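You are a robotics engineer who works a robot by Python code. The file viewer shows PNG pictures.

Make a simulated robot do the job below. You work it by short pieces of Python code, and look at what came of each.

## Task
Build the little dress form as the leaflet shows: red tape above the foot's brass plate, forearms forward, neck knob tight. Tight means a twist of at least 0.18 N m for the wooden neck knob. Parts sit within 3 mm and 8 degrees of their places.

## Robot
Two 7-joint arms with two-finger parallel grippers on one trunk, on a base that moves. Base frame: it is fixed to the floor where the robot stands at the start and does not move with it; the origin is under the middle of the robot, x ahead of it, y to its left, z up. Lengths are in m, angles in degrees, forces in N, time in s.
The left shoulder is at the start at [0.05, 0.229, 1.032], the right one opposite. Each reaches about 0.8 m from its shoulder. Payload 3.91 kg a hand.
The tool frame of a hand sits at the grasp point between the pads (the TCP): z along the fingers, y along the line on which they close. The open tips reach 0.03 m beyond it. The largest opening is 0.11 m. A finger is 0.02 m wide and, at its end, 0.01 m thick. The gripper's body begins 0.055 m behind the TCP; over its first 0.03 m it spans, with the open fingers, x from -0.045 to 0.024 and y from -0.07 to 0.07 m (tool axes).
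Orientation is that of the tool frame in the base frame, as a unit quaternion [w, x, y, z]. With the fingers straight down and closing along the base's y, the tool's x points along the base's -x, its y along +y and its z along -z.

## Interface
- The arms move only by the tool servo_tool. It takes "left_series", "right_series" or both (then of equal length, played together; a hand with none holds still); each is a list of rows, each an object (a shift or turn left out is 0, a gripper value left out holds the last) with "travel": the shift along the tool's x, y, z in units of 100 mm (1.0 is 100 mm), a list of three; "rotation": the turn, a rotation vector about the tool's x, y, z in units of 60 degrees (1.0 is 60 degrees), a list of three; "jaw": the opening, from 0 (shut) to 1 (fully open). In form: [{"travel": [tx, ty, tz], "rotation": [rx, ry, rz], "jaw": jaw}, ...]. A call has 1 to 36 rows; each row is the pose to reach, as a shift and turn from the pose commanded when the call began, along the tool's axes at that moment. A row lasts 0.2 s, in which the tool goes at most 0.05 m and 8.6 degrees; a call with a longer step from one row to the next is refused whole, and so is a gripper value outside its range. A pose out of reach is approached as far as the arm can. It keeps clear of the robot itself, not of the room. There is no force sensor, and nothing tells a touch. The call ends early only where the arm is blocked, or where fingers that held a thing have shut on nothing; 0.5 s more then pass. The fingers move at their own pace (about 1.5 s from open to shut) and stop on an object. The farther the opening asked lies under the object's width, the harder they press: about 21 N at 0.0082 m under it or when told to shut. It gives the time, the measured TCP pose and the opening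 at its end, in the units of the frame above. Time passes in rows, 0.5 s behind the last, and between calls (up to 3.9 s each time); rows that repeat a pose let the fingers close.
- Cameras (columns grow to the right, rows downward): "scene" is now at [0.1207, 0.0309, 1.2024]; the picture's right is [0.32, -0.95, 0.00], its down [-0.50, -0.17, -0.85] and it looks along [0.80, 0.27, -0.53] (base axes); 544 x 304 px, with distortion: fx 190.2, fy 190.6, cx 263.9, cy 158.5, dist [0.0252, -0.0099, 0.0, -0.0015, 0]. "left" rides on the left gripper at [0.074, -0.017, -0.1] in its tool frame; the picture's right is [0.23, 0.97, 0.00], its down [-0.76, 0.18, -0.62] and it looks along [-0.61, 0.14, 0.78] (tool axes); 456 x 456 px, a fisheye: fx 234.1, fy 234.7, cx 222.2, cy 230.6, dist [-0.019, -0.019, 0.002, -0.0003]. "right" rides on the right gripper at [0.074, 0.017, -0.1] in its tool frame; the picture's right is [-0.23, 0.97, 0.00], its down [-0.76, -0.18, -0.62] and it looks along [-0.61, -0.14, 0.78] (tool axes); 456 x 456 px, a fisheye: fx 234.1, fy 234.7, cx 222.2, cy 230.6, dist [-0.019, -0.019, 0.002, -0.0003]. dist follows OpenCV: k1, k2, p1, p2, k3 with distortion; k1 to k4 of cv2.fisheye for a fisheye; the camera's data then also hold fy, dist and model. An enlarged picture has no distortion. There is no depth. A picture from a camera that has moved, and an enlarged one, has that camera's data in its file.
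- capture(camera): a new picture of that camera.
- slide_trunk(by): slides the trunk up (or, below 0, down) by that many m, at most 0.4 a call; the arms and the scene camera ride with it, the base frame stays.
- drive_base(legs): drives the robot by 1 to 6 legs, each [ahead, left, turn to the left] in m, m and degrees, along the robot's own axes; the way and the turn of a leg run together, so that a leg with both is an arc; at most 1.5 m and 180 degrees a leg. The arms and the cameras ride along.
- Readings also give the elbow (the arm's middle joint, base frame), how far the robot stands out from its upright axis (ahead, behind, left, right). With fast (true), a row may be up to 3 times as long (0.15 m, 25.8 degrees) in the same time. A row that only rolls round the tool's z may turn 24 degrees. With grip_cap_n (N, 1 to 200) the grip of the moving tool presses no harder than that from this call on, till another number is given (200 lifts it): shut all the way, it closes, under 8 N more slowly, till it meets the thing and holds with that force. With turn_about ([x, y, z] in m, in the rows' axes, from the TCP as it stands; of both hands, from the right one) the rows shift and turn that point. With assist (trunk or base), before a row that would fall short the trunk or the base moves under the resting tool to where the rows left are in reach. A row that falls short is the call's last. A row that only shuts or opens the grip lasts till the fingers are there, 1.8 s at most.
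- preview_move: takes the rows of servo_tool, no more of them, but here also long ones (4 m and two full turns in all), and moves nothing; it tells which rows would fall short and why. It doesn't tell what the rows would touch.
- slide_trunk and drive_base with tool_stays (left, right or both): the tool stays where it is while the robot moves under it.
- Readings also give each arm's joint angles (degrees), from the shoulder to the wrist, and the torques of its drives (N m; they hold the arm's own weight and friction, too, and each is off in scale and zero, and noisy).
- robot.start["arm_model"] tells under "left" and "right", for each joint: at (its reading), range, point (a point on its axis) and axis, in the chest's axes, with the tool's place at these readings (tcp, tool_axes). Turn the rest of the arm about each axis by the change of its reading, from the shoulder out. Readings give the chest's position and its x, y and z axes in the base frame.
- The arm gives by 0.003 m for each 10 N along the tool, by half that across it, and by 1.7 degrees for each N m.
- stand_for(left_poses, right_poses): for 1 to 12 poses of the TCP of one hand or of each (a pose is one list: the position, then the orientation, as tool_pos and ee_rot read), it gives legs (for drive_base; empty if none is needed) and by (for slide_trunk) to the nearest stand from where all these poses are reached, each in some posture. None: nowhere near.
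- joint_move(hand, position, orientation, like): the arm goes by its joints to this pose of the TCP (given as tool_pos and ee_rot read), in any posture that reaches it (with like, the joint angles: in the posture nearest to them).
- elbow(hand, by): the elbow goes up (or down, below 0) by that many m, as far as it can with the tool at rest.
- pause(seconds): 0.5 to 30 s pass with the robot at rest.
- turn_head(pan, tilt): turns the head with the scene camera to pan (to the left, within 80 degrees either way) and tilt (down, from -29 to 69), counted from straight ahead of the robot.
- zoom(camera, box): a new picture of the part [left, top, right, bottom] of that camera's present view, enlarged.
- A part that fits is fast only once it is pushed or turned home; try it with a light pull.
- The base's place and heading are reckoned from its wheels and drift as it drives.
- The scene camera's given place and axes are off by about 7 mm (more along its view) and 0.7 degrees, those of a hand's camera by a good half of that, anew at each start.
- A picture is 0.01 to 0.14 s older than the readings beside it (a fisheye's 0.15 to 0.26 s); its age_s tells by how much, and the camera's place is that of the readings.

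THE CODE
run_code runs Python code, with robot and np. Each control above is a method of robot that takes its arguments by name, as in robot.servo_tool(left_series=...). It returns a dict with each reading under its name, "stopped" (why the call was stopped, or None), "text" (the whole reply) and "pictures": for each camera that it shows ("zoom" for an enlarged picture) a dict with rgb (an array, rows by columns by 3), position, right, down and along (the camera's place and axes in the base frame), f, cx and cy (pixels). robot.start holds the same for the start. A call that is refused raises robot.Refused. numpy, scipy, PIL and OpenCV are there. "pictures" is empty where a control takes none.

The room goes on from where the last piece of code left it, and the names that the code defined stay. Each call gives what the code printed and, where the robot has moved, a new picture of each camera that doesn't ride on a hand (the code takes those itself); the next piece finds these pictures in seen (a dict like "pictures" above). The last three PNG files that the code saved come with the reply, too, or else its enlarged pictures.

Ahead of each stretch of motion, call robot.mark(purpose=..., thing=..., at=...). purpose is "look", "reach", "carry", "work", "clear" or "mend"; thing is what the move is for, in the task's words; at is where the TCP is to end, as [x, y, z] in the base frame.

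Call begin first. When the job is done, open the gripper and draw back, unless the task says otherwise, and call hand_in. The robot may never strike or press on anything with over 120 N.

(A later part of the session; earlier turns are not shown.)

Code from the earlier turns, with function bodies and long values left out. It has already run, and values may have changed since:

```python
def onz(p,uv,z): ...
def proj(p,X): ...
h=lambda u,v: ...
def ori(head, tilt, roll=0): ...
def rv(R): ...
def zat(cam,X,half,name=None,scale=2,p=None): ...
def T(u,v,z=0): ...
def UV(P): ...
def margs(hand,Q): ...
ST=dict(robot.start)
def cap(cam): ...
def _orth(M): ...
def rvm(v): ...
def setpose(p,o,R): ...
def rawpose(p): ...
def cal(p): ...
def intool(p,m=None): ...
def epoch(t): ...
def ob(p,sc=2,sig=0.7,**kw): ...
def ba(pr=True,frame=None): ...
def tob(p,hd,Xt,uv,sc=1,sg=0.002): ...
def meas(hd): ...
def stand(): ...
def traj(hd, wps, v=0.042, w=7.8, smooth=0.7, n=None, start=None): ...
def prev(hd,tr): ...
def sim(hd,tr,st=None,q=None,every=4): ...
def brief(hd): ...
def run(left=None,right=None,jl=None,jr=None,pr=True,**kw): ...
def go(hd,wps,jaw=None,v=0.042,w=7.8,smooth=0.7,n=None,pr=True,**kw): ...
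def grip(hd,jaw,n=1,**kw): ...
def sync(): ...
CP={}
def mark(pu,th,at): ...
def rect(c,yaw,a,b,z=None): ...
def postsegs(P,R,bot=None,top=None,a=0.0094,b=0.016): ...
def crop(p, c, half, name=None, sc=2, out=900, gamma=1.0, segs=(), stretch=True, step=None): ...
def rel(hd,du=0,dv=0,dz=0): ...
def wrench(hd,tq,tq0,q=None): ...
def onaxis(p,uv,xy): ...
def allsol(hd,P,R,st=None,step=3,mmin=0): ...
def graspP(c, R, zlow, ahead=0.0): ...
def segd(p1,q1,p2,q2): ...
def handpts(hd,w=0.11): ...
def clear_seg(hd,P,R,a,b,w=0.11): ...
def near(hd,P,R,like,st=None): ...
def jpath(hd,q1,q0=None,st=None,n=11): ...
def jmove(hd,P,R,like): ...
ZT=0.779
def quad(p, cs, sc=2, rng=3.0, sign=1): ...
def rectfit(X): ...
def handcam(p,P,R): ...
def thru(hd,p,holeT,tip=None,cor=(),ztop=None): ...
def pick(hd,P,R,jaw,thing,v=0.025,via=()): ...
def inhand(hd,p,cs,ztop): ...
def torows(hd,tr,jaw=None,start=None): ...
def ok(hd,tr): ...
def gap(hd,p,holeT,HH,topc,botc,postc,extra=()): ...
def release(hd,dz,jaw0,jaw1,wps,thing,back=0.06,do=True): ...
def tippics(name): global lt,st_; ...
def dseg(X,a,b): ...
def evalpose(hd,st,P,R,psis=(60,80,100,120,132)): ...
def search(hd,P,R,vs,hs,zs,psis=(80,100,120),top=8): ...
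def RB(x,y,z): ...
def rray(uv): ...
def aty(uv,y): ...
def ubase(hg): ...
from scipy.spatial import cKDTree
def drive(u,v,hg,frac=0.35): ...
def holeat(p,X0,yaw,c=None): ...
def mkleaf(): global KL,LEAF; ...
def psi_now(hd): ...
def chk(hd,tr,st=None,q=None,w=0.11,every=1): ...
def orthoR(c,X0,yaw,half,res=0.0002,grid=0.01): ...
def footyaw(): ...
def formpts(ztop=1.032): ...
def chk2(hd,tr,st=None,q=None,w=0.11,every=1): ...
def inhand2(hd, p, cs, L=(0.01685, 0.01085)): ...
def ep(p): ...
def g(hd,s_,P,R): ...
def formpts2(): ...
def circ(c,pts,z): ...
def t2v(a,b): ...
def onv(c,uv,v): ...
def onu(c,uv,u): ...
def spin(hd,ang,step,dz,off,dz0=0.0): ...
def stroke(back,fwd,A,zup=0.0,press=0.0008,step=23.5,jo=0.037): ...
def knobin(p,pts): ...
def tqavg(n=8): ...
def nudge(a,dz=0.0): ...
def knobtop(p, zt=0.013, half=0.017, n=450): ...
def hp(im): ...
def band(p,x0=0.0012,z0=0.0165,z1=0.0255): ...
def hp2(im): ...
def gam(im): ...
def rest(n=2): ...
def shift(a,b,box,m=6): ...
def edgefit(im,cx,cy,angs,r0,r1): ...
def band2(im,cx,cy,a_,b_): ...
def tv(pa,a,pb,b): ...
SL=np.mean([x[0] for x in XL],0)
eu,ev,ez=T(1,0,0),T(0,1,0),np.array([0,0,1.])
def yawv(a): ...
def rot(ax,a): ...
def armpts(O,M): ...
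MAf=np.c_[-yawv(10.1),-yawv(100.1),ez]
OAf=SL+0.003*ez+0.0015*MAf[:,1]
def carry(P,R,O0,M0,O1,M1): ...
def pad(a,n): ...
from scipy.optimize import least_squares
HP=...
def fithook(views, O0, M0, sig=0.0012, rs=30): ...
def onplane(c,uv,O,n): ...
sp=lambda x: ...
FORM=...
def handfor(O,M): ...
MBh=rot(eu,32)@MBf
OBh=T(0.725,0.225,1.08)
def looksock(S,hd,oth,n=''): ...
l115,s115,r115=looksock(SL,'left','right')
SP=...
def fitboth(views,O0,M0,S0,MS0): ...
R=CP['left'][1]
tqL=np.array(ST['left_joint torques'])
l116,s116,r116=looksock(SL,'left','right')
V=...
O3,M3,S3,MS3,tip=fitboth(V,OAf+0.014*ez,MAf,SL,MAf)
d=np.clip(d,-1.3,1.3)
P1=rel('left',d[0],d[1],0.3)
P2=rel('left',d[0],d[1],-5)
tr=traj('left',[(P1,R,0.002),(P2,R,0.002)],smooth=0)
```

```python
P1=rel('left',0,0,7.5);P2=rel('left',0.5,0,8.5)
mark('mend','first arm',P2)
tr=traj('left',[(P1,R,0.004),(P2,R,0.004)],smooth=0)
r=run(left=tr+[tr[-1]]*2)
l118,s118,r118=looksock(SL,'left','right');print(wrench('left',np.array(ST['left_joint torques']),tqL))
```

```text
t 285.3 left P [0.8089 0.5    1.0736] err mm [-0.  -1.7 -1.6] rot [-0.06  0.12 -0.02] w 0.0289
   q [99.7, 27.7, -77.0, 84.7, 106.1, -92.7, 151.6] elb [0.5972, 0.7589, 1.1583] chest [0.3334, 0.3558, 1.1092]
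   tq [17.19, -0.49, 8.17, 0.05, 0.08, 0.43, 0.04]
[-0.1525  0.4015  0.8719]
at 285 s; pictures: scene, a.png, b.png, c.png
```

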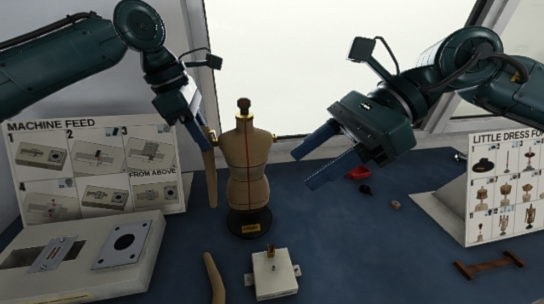

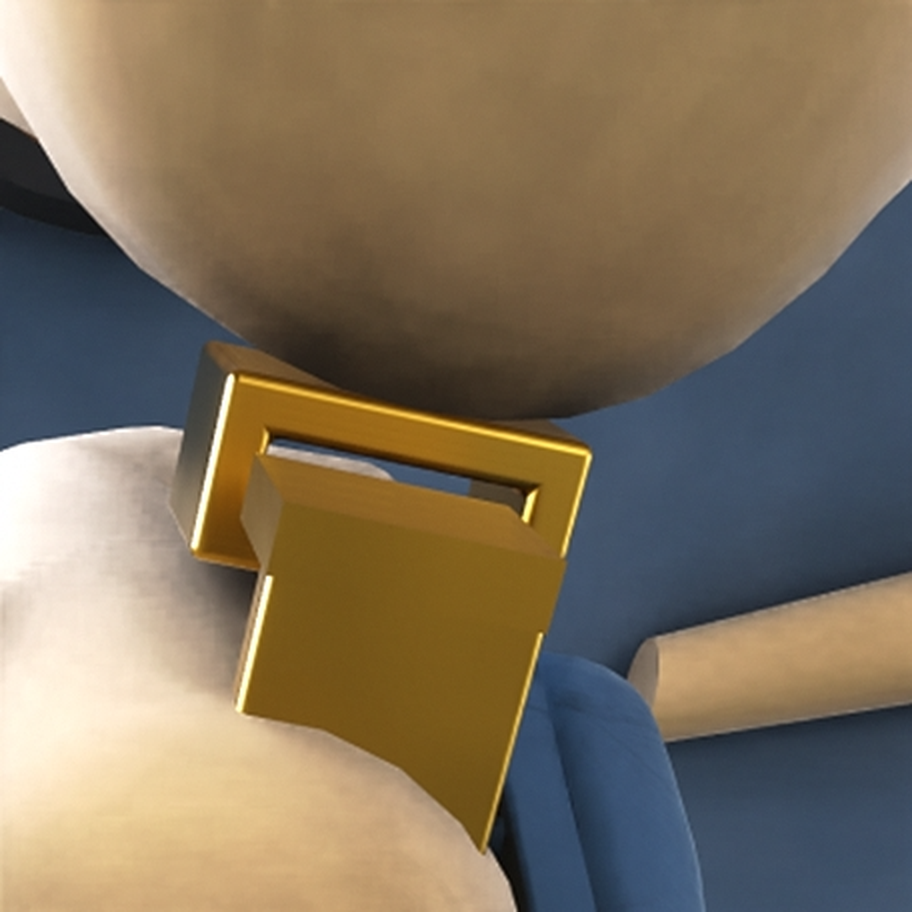

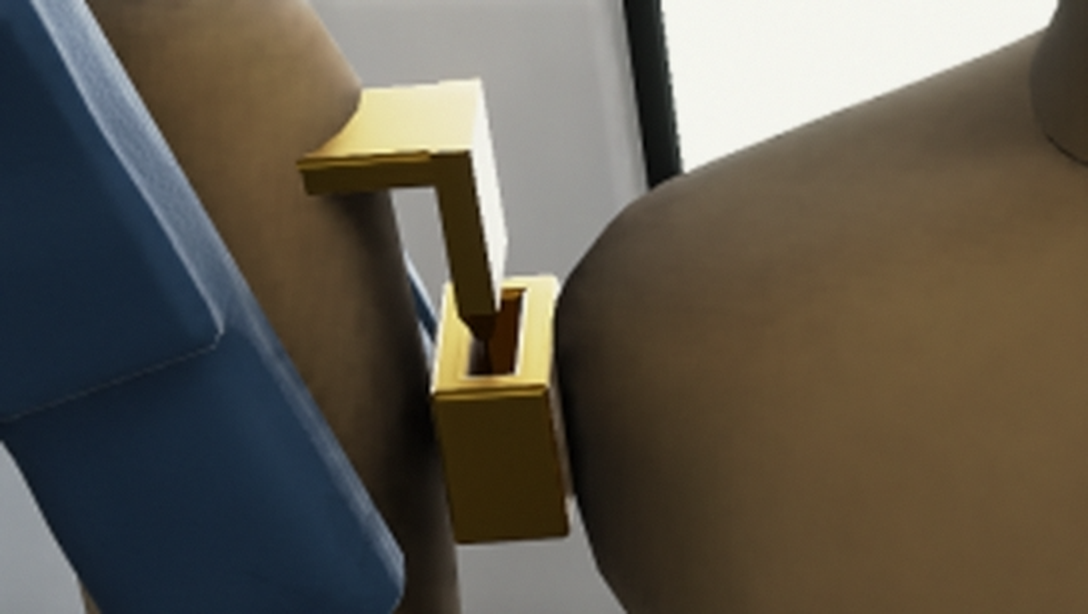

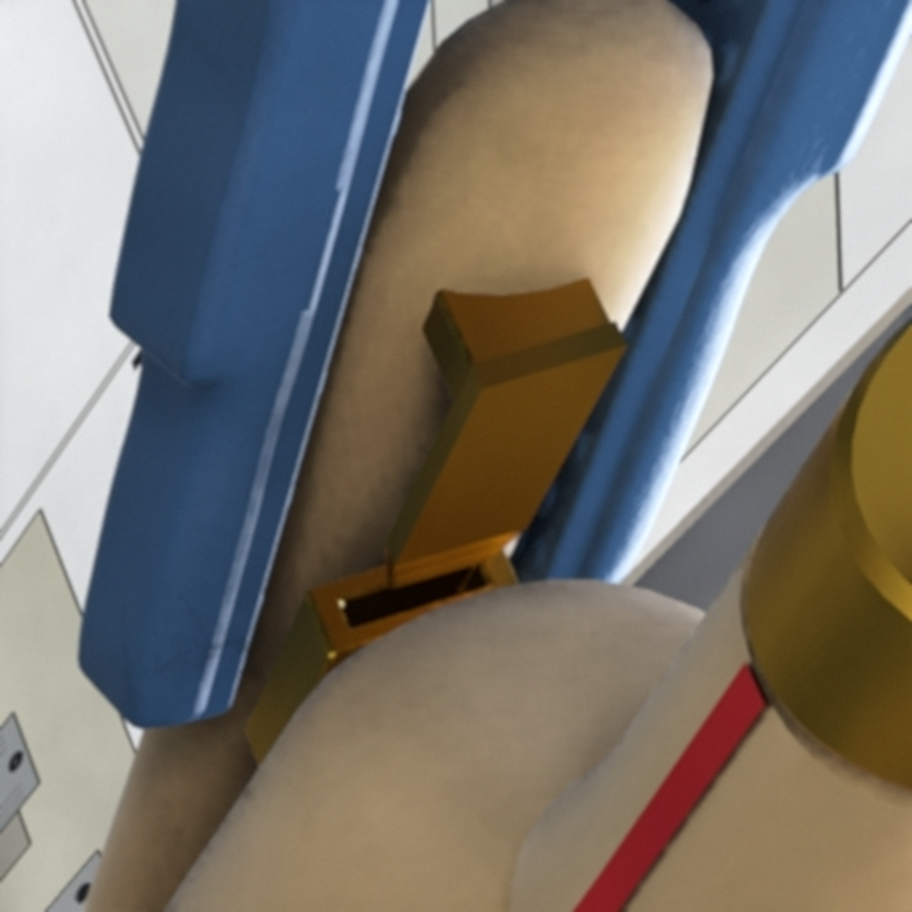

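```python
V=[(cal(l118),dict(TB=(284,503),TF=(567,562),BB=(254,453),BF=(509,506),jB=(240,518),BI=(230,370),FI=(594,449),BO=(190,556),bi=(207,339),bo=(169,509))),
   (cal(s118),dict(TB=(482,79),TF=(471,151),BF=(497,312),jF=(459,315),iF=(436,185),FO=(430,392),FI=(549,388),BO=(445,281),BI=(559,275),fo=(453,545),fi=(569,538))),
   (cal(r118),dict(TF=(480,392),TB=(627,343),BF=(394,566),tF=(394,591),FO=(309,591),FI=(331,662)))]
O3,M3,S3,MS3,tip=fitboth(V,OAf+0.016*ez,MAf,SL,MAf);d=UV(S3-tip)*1000
P1=rel('left',0.8*d[0],0.7*d[1],-0.8)
r=run(left=[(P1,R)]*3)
l119,s119,r119=looksock(SL,'left','right');print(wrench('left',np.array(ST['left_joint torques']),tqL))
```

```text
socket [0.8855 0.305  1.0616] turn [0.25 0.25 0.26] socket-tip mm [-1.47 -0.17 -1.37] hook->socket turn (u,v,z) [ 0.84 -0.47  0.23] rms 1.02
t 286.0 left P [0.8063 0.4992 1.0737] err mm [-1.5 -2.1 -0.7] rot [-0.06  0.12 -0.02] w 0.0289
   q [99.6, 27.7, -77.0, 85.0, 106.0, -92.6, 151.8] elb [0.5984, 0.7604, 1.1589] chest [0.3334, 0.3558, 1.1092]
   tq [16.76, -0.72, 8.24, -0.01, 0.07, 0.39, 0.01]
[-0.2069  0.3757  0.377 ]
at 286 s; pictures: scene, a.png, b.png, c.png
```

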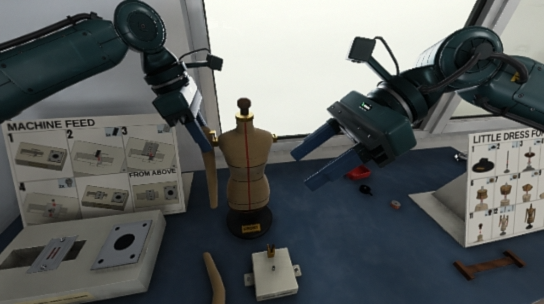

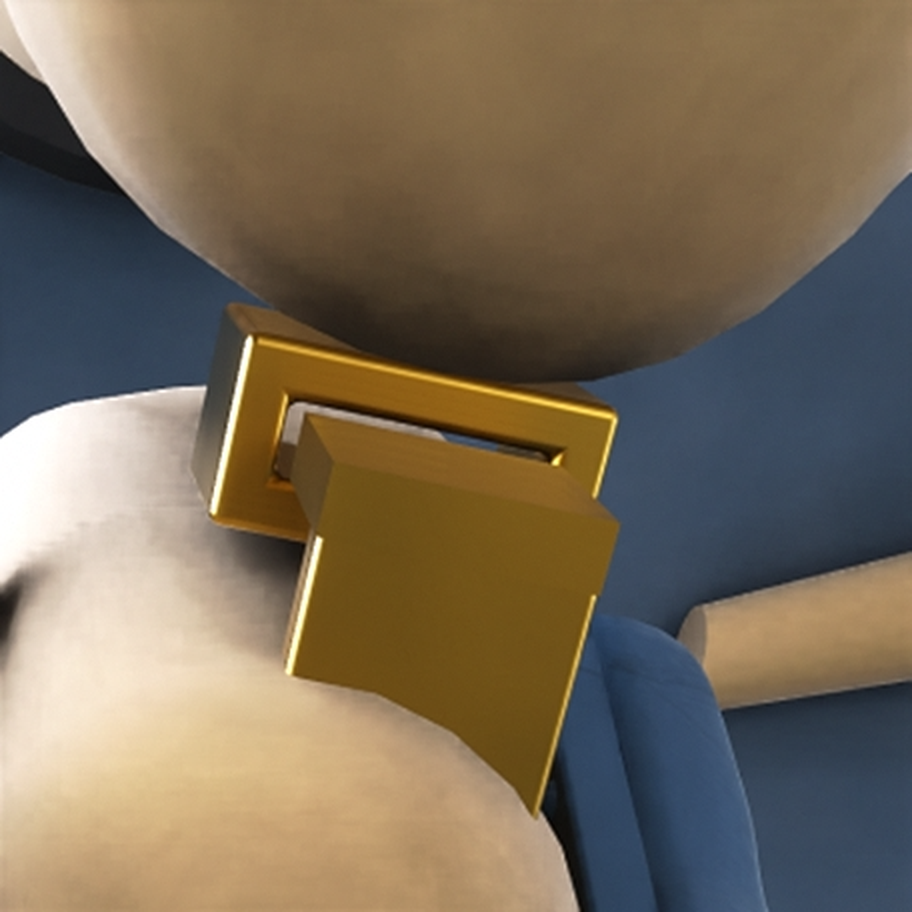

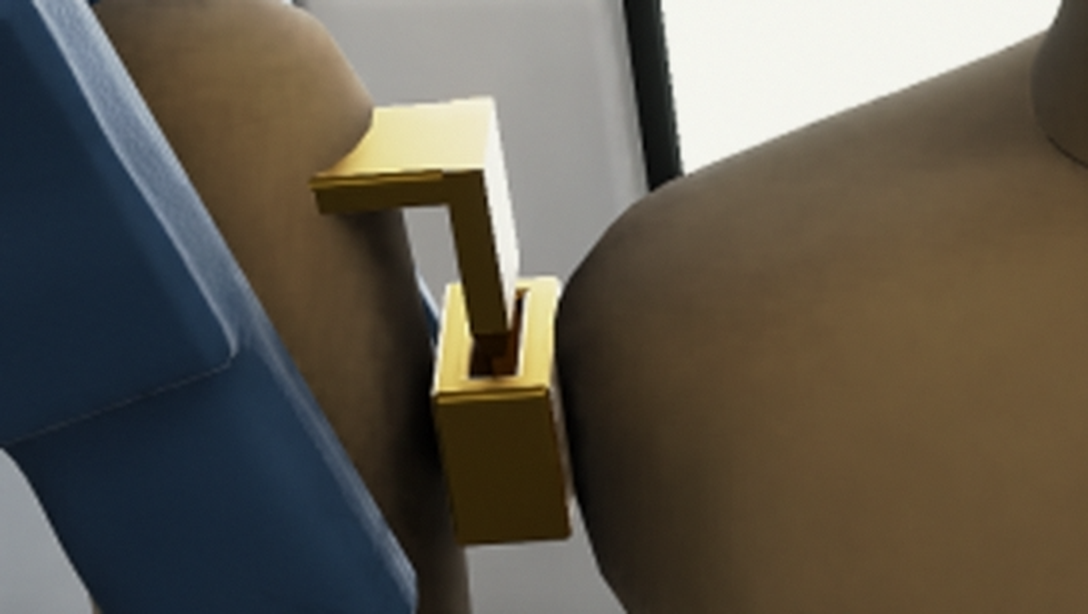

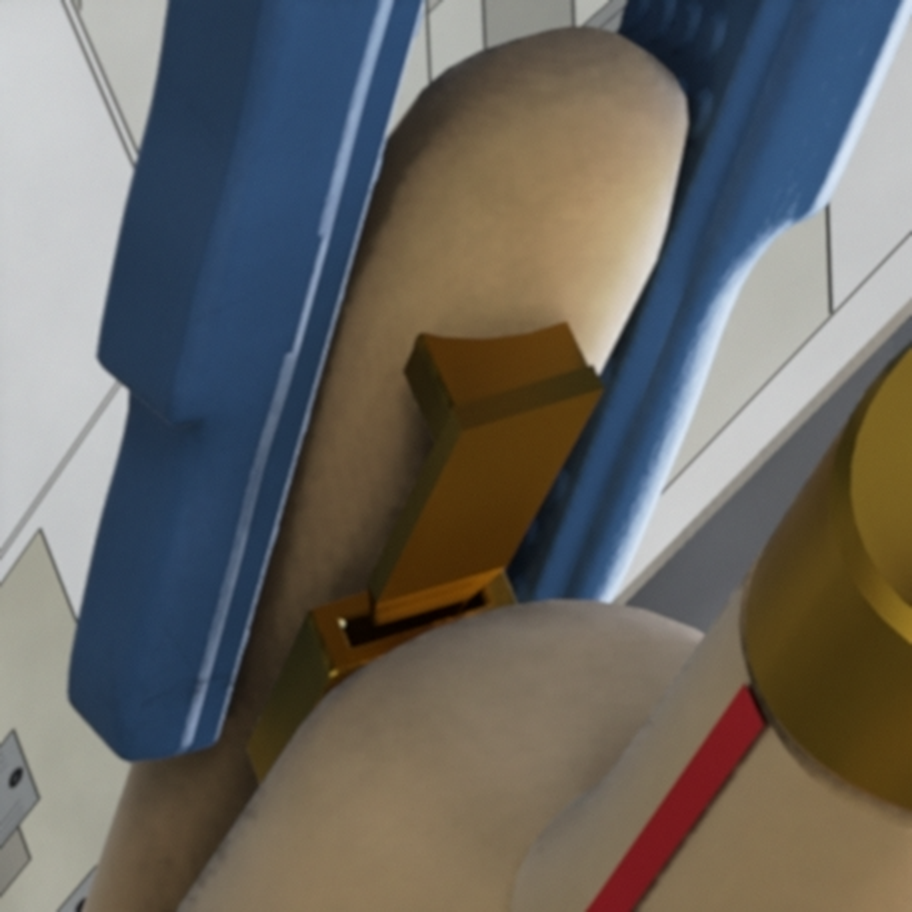

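```python
P2=rel('left',0,0.15,-5)
mark('carry','first arm',P2)
tr=traj('left',[(P2,R,0.0018)],smooth=0)
r=run(left=tr+[tr[-1]])
l120,s120,r120=looksock(SL,'left','right');print(wrench('left',np.array(ST['left_joint torques']),tqL))
```

```text
t 287.1 left P [0.8063 0.5005 1.0681] err mm [-1.5 -1.  -1.3] rot [-0.06  0.12 -0.02] w 0.0289
   q [99.1, 28.0, -77.1, 85.5, 105.7, -92.2, 151.8] elb [0.5993, 0.7607, 1.1571] chest [0.3334, 0.3558, 1.1092]
   tq [16.57, -0.25, 8.04, 0.13, 0.0, 0.48, 0.1]
[ 0.2967  0.1331 -0.0314]
at 287 s; pictures: scene, a.png, b.png, c.png
```

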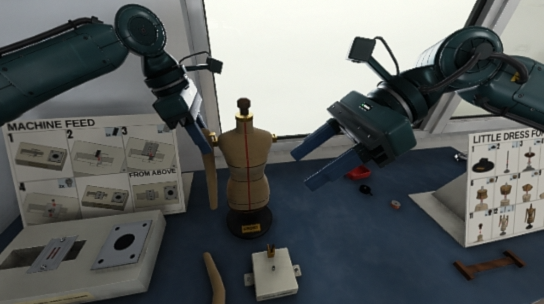

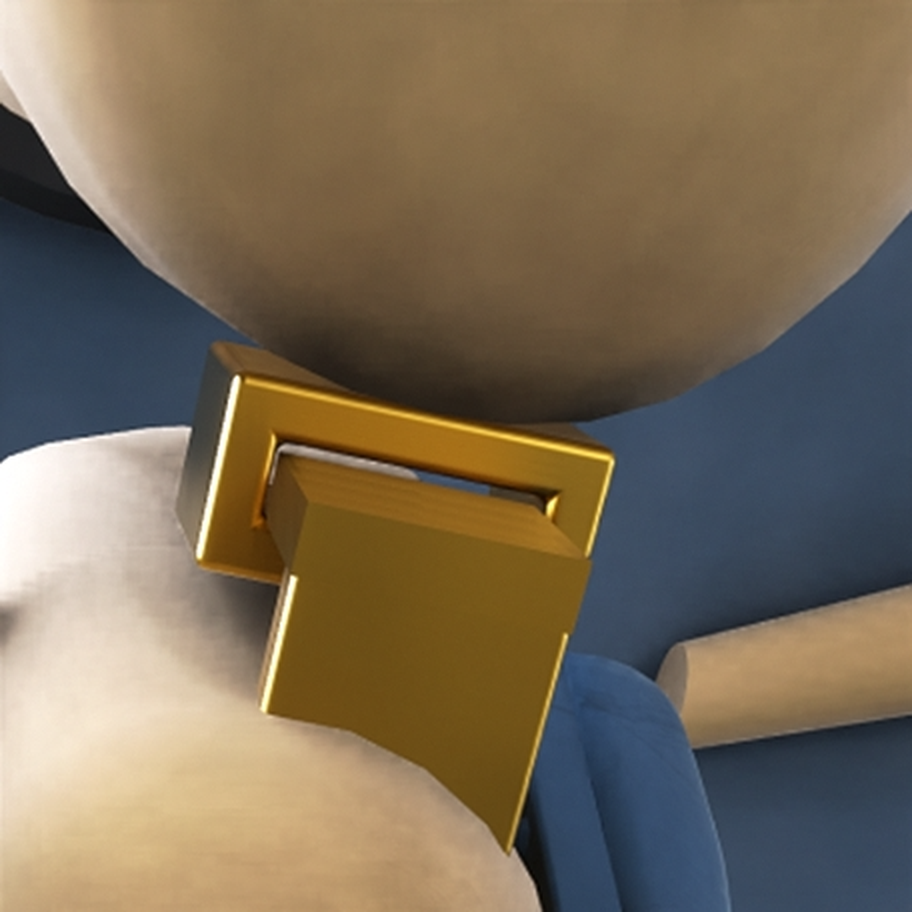

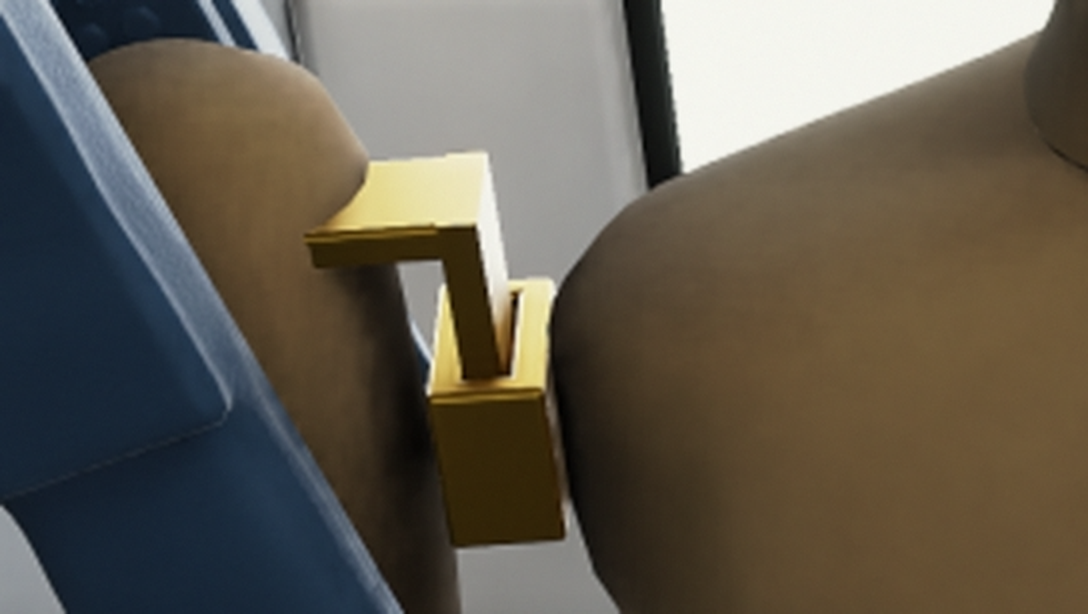

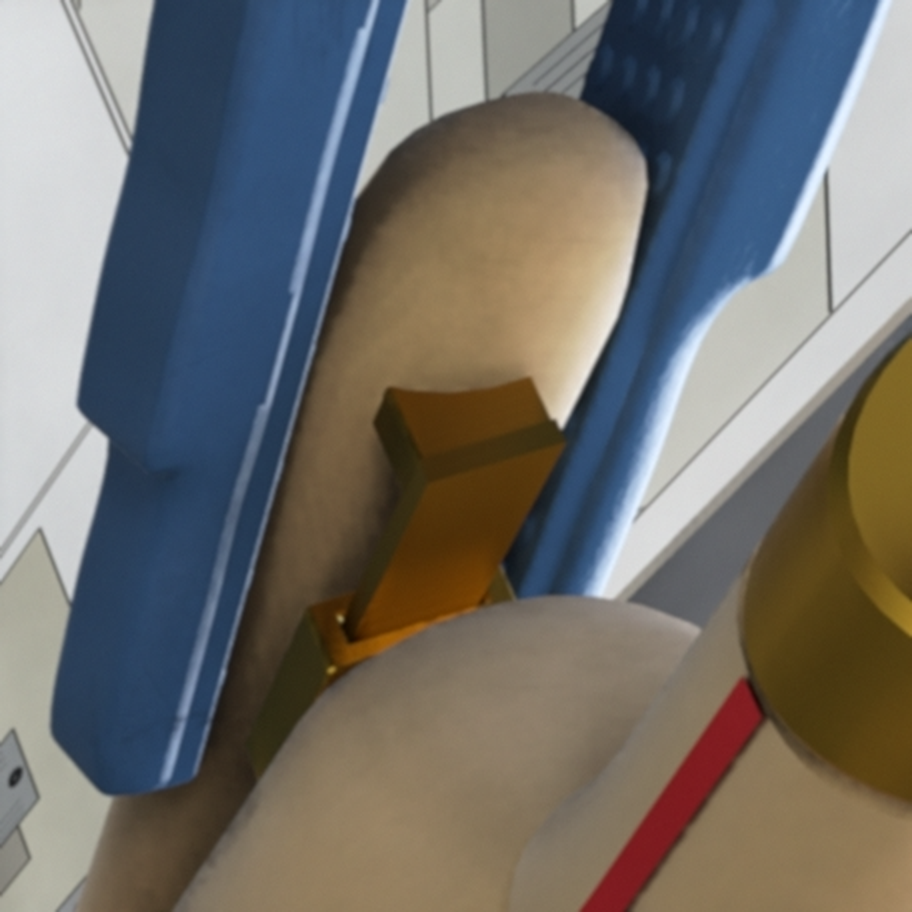

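```python
P1=rel('left',0,-0.5,-8);P2=rel('left',0,-0.5,-11.5)
mark('carry','first arm',P2)
tr=traj('left',[(P1,R,0.004),(P2,R,0.002)],smooth=0)
r=run(left=tr+[tr[-1]])
l121,s121,r121=looksock(SL,'left','right');print(wrench('left',np.array(ST['left_joint torques']),tqL))
```

```text
t 288.2 left P [0.8078 0.5014 1.0584] err mm [-0.1  0.4  0.5] rot [-0.32  0.17 -0.11] w 0.0289
   q [98.0, 28.4, -77.4, 86.4, 104.9, -91.1, 151.8] elb [0.5958, 0.7653, 1.15] chest [0.3332, 0.3558, 1.1093]
   tq [15.26, -0.28, 7.34, 0.26, 0.07, 0.34, -0.05]
[-0.2776 -0.0749 -2.3781]
at 288 s; pictures: scene, a.png, b.png, c.png
```

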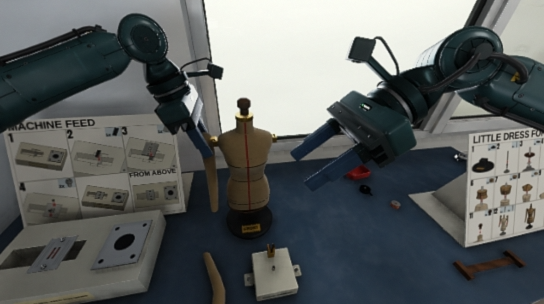

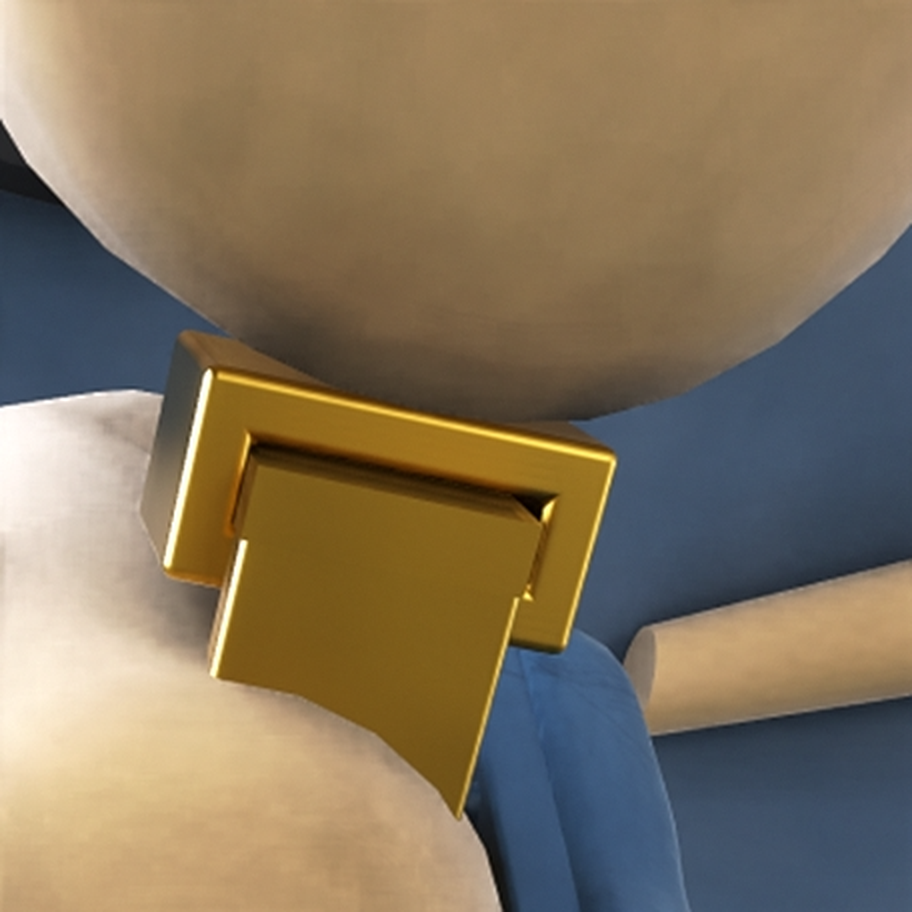

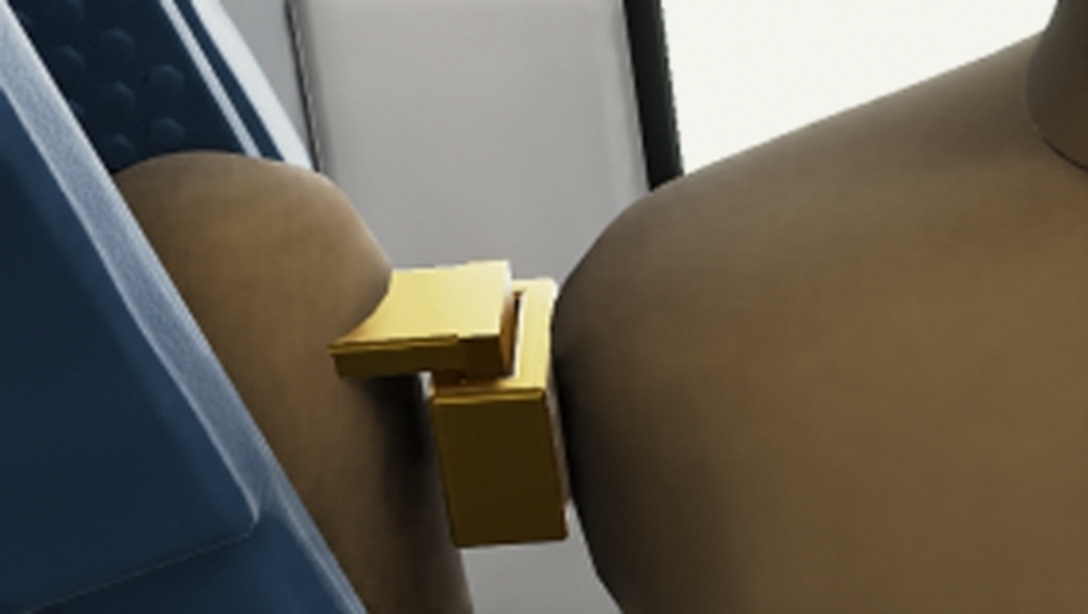

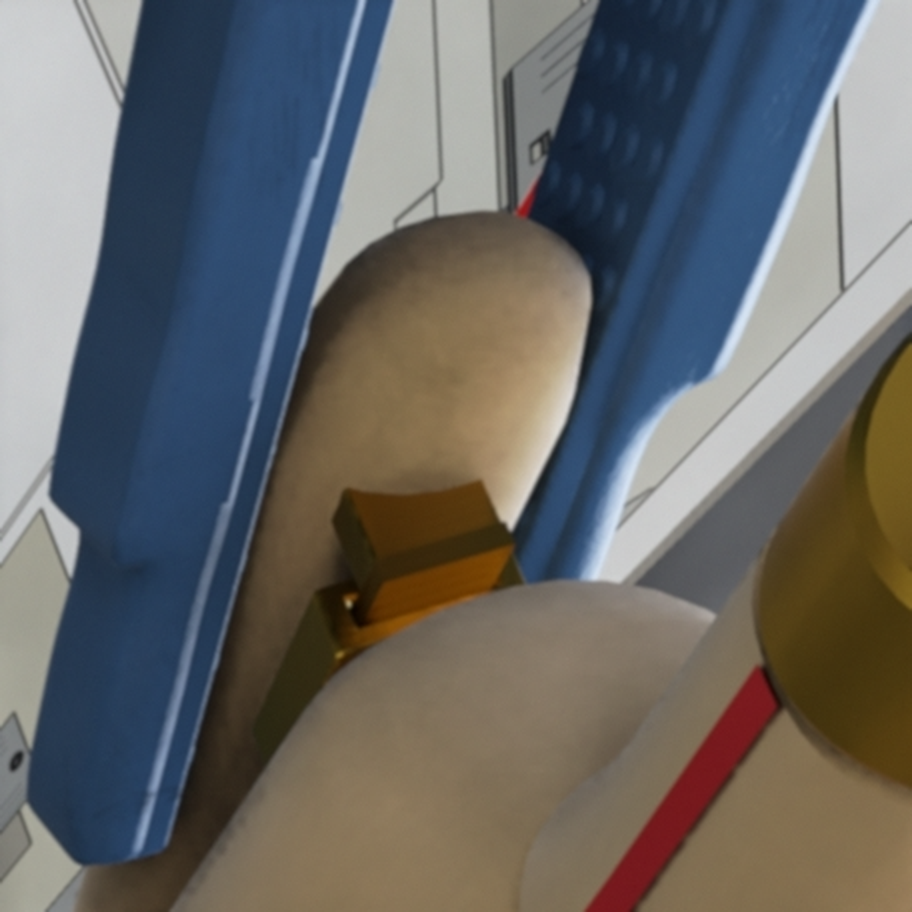

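```python
L122=cap('left');R122=cap('right')
lB=zat('left',T(0.71,0.39,0.795),62,'a.png',p=L122);rB=zat('right',T(0.71,0.39,0.795),60,'b.png',p=R122)
```

```text
at 288 s; pictures: a.png, b.png
```

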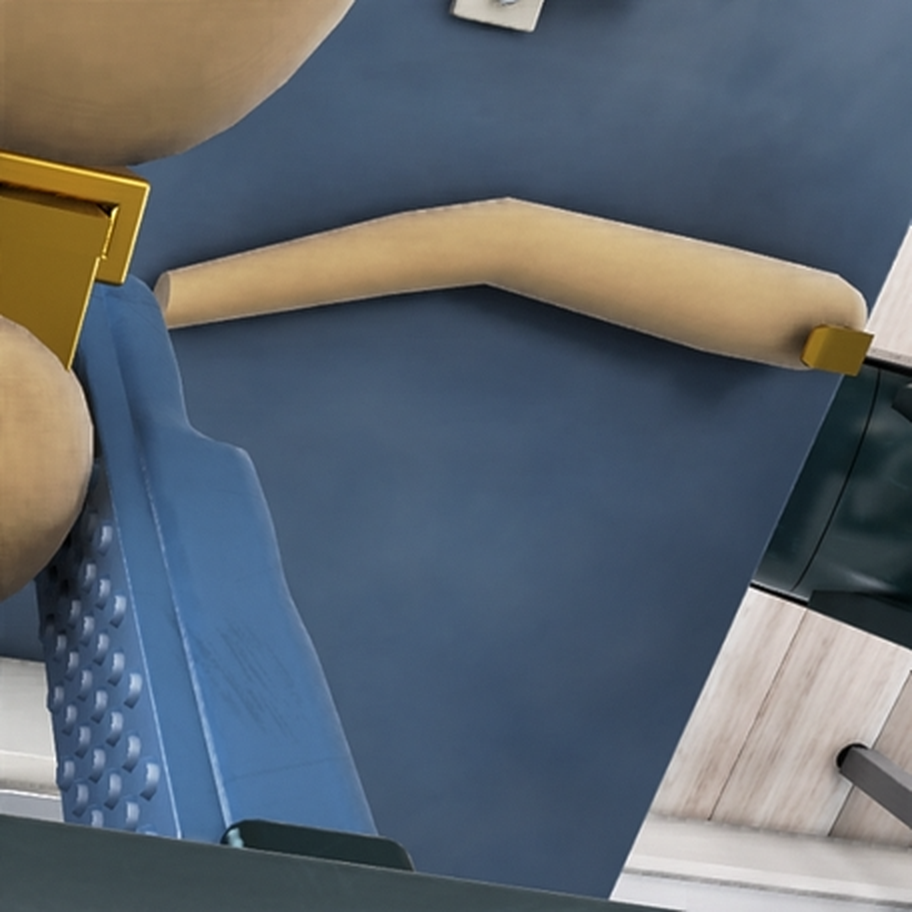

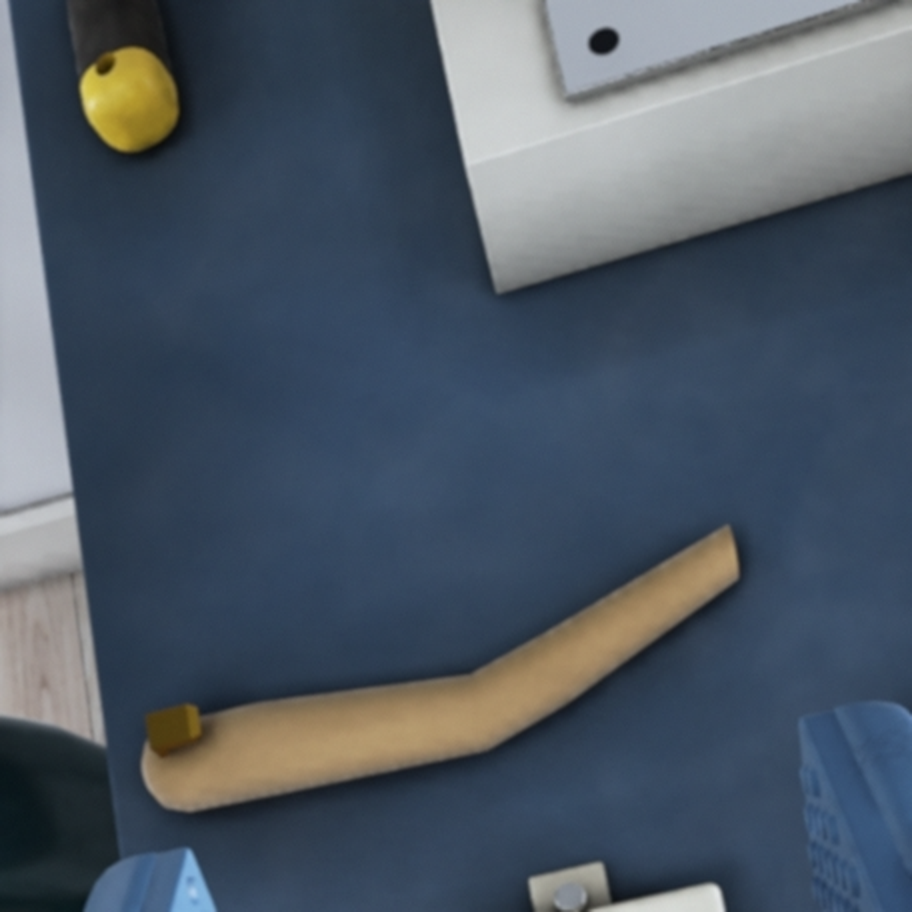

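```python
for p_,hk,fr,bk in ((lB,[(874,333),(858,376),(811,367),(825,326)],[(700,350),(600,319),(487,284)],[(740,252),(620,223),(511,198)]),(rB,[(155,755),(146,712),(184,703),(191,742)],[(260,702),(370,687),(471,673)],[(260,796),(380,772),(491,750)])):
    c=cal(p_);X=np.array([onz(c,h(*uv),0.816) for uv in hk]);print(UV((X[0]+X[1])/2),rectfit(X)[1:])
    F_=np.array([UV(onz(c,h(*uv),0.793)) for uv in fr]);B_=np.array([UV(onz(c,h(*uv),0.793)) for uv in bk]);pf=np.polyfit(F_[:,0],F_[:,1],1);pb=np.polyfit(B_[:,0],B_[:,1],1)
    print(F_[-1],B_[-1],np.degrees([pf[0],pb[0]]),np.polyval((pf+pb)/2,0.70))
print('box corner',UV(onz(cal(rB),h(499,294),ZT)))
```

```text
[0.5963 0.3346 0.816 ] (np.float64(14.056047668827938), np.float64(0.014979130122929075), np.float64(0.012092434537528623))
[0.6987 0.3378 0.793 ] [0.7003 0.3134 0.793 ] [-5.8909 -1.8029] 0.3254734670537863
[0.597  0.3344 0.816 ] (np.float64(104.30914550940386), np.float64(0.014489245979604973), np.float64(0.01269354957769485))
[0.6993 0.3393 0.793 ] [0.7011 0.3117 0.793 ] [-6.6091 -2.352 ] 0.3254764962396223
box corner [0.732  0.4838 0.779 ]
at 288 s; pictures: none, as the robot has not moved
```

```python
OB=T(0.5966,0.3345,0.816);MB=np.c_[yawv(100.5),ez,yawv(190.5)]
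gB=T(0.672,0.3275,0.7925)
FORM=np.vstack([FORM,armpts(OAf+0.0015*ev,MAf)]);KF2=cKDTree(FORM)
PL,RL=CP['left'];opts={}
for nm,Rg in (('far',ori(7.2,-4)),('near',ori(-172.8,6))):
    Pg=gB-Rg[:,2]*0.0195;print('==',nm)
    t1=traj('left',[(PL-RL[:,2]*0.07,RL,0.03),(T(0.79,0.38,1.08),rvm(0.4*rv(Rg@RL.T))@RL),(T(0.69,0.335,0.95),Rg),(Pg-Rg[:,2]*0.045,Rg)])
    q=chk2('left',t1,w=0.06,every=3)
    PH,RH=carry(Pg,Rg,OB,MB,OBh,MBh)
    t2=traj('left',[(Pg+[0,0,0.06],Rg,0.03),(T(0.70,0.33,0.97),rvm(0.5*rv(RH@Rg.T))@Rg),(PH,RH)],start=(Pg,Rg))
    chk2('left',t2,q=q,w=0.03,every=2)
    prev('left',t1[::2]+[(Pg,Rg)]+t2);opts[nm]=(Pg,Rg,t1,t2)
Pg,Rg,t1,t2=opts['far']
for P_,R_ in t2:
    D=R_@Rg.T;Y=armpts(P_+D@(OB-Pg),D@MB);X=np.array([UV(x) for x in Y]);print(X.min(0).round(3),X.max(0).round(3),round(KF2.query(Y)[0].min(),3))
```

```text
== far
0 [0.891 0.334 1.068] [ 99.  28. -78.  86. 106. -92. 151.] e 0.0 elb [0.74 0.63 1.16] arm 0.127 hand 0.014 leaf 0.613
3 [0.873 0.357 1.117] [107.  32. -79.  87. 112. -95. 158.] e 0.0 elb [0.72 0.65 1.19] arm 0.174 hand 0.025 leaf 0.647
6 [0.809 0.375 1.088] [ 147.   29. -131.  106.  141.  -65.  170.] e 0.0 elb [0.62 0.64 1.34] arm 0.172 hand 0.052 leaf 0.655
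9 [0.76  0.367 1.041] [ 156.   15. -145.  111.  162.  -56.  170.] e 0.083 elb [0.59 0.57 1.38] arm 0.142 hand 0.077 leaf 0.639
12 [0.718 0.347 0.986] [ 144.   17. -145.  110.  162.  -52.  170.] e 0.229 elb [0.65 0.59 1.34] arm 0.097 hand 0.062 leaf 0.606
15 [0.684 0.331 0.908] [ 120.   25. -145.  112.  162.  -33.  170.] e 0.32 elb [0.71 0.62 1.24] arm 0.072 hand 0.077 leaf 0.586
17 [0.676 0.327 0.857] [ 108.   26. -145.  112.  162.  -21.  170.] e 0.311 elb [0.73 0.63 1.18] arm 0.091 hand 0.087 leaf 0.579
0 [0.673 0.327 0.822] [ 100.   26. -145.  111.  162.  -14.  170.] e 0.303 elb [0.74 0.63 1.14] arm 0.095 hand 0.082 leaf 0.577
2 [0.675 0.328 0.874] [ 109.   28. -145.  114.  162.  -21.  170.] e 0.316 elb [0.73 0.64 1.19] arm 0.101 hand 0.088 leaf 0.582
4 [0.682 0.328 0.904] [ 103.   41. -145.  123.  162.   -9.  170.] e 0.331 elb [0.7  0.7  1.15] arm 0.162 hand 0.086 leaf 0.594
6 [0.69  0.329 0.933] [  91.   54. -145.  142.  162.   19.  170.] e 0.351 elb [0.65 0.75 1.1 ] arm 0.256 hand 0.09 leaf 0.604
8 [0.698 0.33  0.962] [  90.   66. -145.  142.  162.    8.  170.] e 0.375 elb [0.6  0.79 1.09] arm 0.278 hand 0.084 leaf 0.616
10 [0.707 0.315 0.979] [  88.   77. -145.  142.  162.   -2.  170.] e 0.405 elb [0.54 0.81 1.09] arm 0.305 hand 0.075 leaf 0.601
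12 [0.716 0.295 0.992] [  84.   87. -145.  142.  162.  -11.  170.] e 0.445 elb [0.49 0.82 1.09] arm 0.337 hand 0.067 leaf 0.582
14 [0.725 0.275 1.004] [ 168.   92. -145.  142.  162.  -11.  170.] e 0.941 elb [0.48 0.82 1.11] arm 0.318 hand 0.062 leaf 0.564
16 [0.731 0.262 1.013] [ 168.  100. -145.  142.  162.   -7.  170.] e 0.998 elb [0.47 0.82 1.06] arm 0.327 hand 0.059 leaf 0.553
left 27 rows: left hand would fall short: row 5, 6, 7, 8, 9, 10, 11, 12, 13, 14, 15, 16, 17, 18, 19, 20, 21, 22, 23, 24, 25, 26, 27 (row 5: joint 3, 7 at its end (1 is at the shoulder); short by 0.005 m and 2.0 degrees; another posture of the arm reaches the last pose; with assist the robot looks for a place from which the rows are in reach)
== near
0 [0.891 0.334 1.067] [ 99.  28. -78.  86. 106. -92. 151.] e 0.0 elb [0.74 0.63 1.16] arm 0.126 hand 0.014 leaf 0.613
3 [0.875 0.357 1.118] [106.  31. -78.  85. 112. -97. 145.] e 0.0 elb [0.72 0.64 1.19] arm 0.175 hand 0.021 leaf 0.646
6 [0.816 0.373 1.091] [105.  37. -78. 100. 115. -97. 131.] e 0.0 elb [0.71 0.67 1.18] arm 0.169 hand 0.03 leaf 0.647
9 [0.768 0.37  1.051] [103.  39. -81. 111. 115. -95. 117.] e 0.0 elb [0.71 0.68 1.17] arm 0.148 hand 0.055 leaf 0.635
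12 [0.728 0.352 1.   ] [100.  35. -85. 120. 110. -92. 105.] e 0.0 elb [0.72 0.66 1.16] arm 0.127 hand 0.078 leaf 0.613
15 [0.691 0.335 0.943] [ 96.  29. -91. 126. 101. -88.  96.] e 0.0 elb [0.74 0.63 1.14] arm 0.129 hand 0.108 leaf 0.591
18 [0.679 0.327 0.857] [  87.   26. -101.  126.   87.  -81.   98.] e 0.0 elb [0.74 0.62 1.09] arm 0.115 hand 0.118 leaf 0.578
0 [0.674 0.327 0.822] [  84.   25. -105.  125.   81.  -78.   98.] e 0.0 elb [0.74 0.62 1.07] arm 0.118 hand 0.12 leaf 0.577
2 [0.675 0.327 0.874] [ 88.  27. -99. 127.  90. -81.  99.] e 0.0 elb [0.74 0.63 1.1 ] arm 0.12 hand 0.122 leaf 0.581
4 [0.683 0.328 0.904] [ 88.  34. -93. 126.  99. -78. 102.] e 0.0 elb [0.73 0.66 1.1 ] arm 0.111 hand 0.106 leaf 0.594
6 [0.69  0.329 0.933] [ 87.  40. -88. 126. 106. -74. 106.] e 0.0 elb [0.71 0.69 1.1 ] arm 0.105 hand 0.088 leaf 0.605
8 [0.698 0.33  0.962] [ 86.  46. -83. 126. 113. -69. 111.] e 0.0 elb [0.69 0.71 1.09] arm 0.114 hand 0.083 leaf 0.616
10 [0.707 0.315 0.979] [ 83.  48. -81. 125. 116. -62. 119.] e 0.0 elb [0.68 0.72 1.09] arm 0.119 hand 0.074 leaf 0.601
12 [0.716 0.295 0.992] [ 81.  50. -80. 126. 115. -51. 130.] e 0.0 elb [0.67 0.73 1.08] arm 0.122 hand 0.067 leaf 0.581
14 [0.725 0.275 1.004] [ 80.  50. -81. 129. 110. -39. 144.] e 0.0 elb [0.67 0.73 1.08] arm 0.127 hand 0.062 leaf 0.564
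16 [0.731 0.262 1.012] [ 82.  50. -84. 130. 103. -31. 158.] e 0.0 elb [0.67 0.73 1.08] arm 0.131 hand 0.059 leaf 0.553
left 28 rows: every row is in reach
[0.584 0.309 0.788] [0.794 0.364 0.826] 0.061
[0.584 0.309 0.815] [0.794 0.364 0.853] 0.069
[0.584 0.31  0.838] [0.794 0.368 0.879] 0.064
[0.588 0.304 0.846] [0.793 0.378 0.899] 0.066
[0.593 0.296 0.851] [0.791 0.387 0.919] 0.072
[0.599 0.289 0.857] [0.787 0.396 0.939] 0.079
[0.607 0.282 0.862] [0.782 0.402 0.959] 0.087
[0.616 0.276 0.868] [0.776 0.407 0.979] 0.096
[0.626 0.271 0.875] [0.769 0.411 0.999] 0.105
[0.636 0.262 0.878] [0.761 0.407 1.015] 0.111
[0.647 0.249 0.878] [0.753 0.397 1.027] 0.113
[0.658 0.236 0.878] [0.744 0.384 1.038] 0.117
[0.671 0.224 0.88 ] [0.74  0.37  1.049] 0.116
[0.683 0.214 0.883] [0.742 0.355 1.059] 0.109
[0.697 0.204 0.887] [0.745 0.338 1.069] 0.102
[0.694 0.196 0.892] [0.747 0.321 1.077] 0.096
[0.691 0.194 0.894] [0.748 0.314 1.08 ] 0.094
at 288 s; pictures: scene
```

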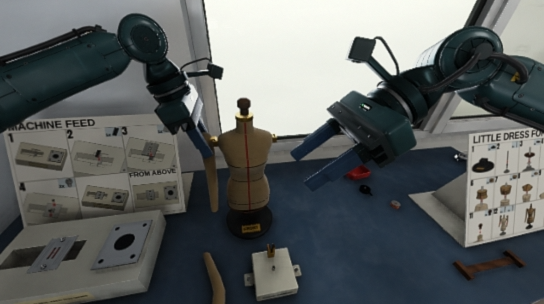

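```python
PgB,RgB,_,_=opts['near']
PL,RL=CP['left'];Pd=PL-[0,0,0.0015]
c1=[(Pd,RL),(Pd,RL)]+traj('left',[(Pd-RL[:,2]*0.07,RL,0.03)],smooth=0,start=(Pd,RL))
mark('clear','first arm',c1[-1][0]);run(left=c1,jl=[0.016]+[0.058]*(len(c1)-1))
t1=traj('left',[(T(0.79,0.385,1.09),rvm(0.35*rv(RgB@RL.T))@RL),(T(0.695,0.335,0.95),RgB),(PgB-RgB[:,2]*0.045,RgB)])
ok('left',t1);mark('reach','second arm',t1[-1][0]);run(left=t1+[t1[-1]])
L123=cap('left');l123=zat('left',T(0.65,0.33,0.795),125,'a.png',p=L123);l123h=zat('left',OB+0.008*eu,24,'c.png',p=L123)
s123=zat('scene',SL-0.02*ez,60,'b.png')
```

```text
t 290.1 left P [0.8016 0.5221 1.123 ] err mm [-2.3  0.4 -0.2] rot [-0.32  0.17 -0.11] w 0.0579
   q [104.5, 28.9, -75.2, 81.6, 109.8, -97.8, 149.9] elb [0.5887, 0.7667, 1.1823] chest [0.3334, 0.3559, 1.1094]
   tq [17.38, -1.03, 7.94, -0.53, 0.11, 0.3, 0.04]
left 16 rows: every row is in reach
t 294.1 left P [0.5999 0.4535 0.8542] err mm [-0.8 -1.2 -2.4] rot [ 0.03 -0.03 -0.08] w 0.0579
   q [76.4, 26.8, -90.5, 126.2, 82.2, -91.1, 96.8] elb [0.5996, 0.7554, 1.0386] chest [0.3341, 0.3548, 1.1069]
   tq [12.97, -0.27, 7.17, 1.49, 0.13, 0.02, 0.08]
at 294 s; pictures: scene, a.png, c.png, b.png
```

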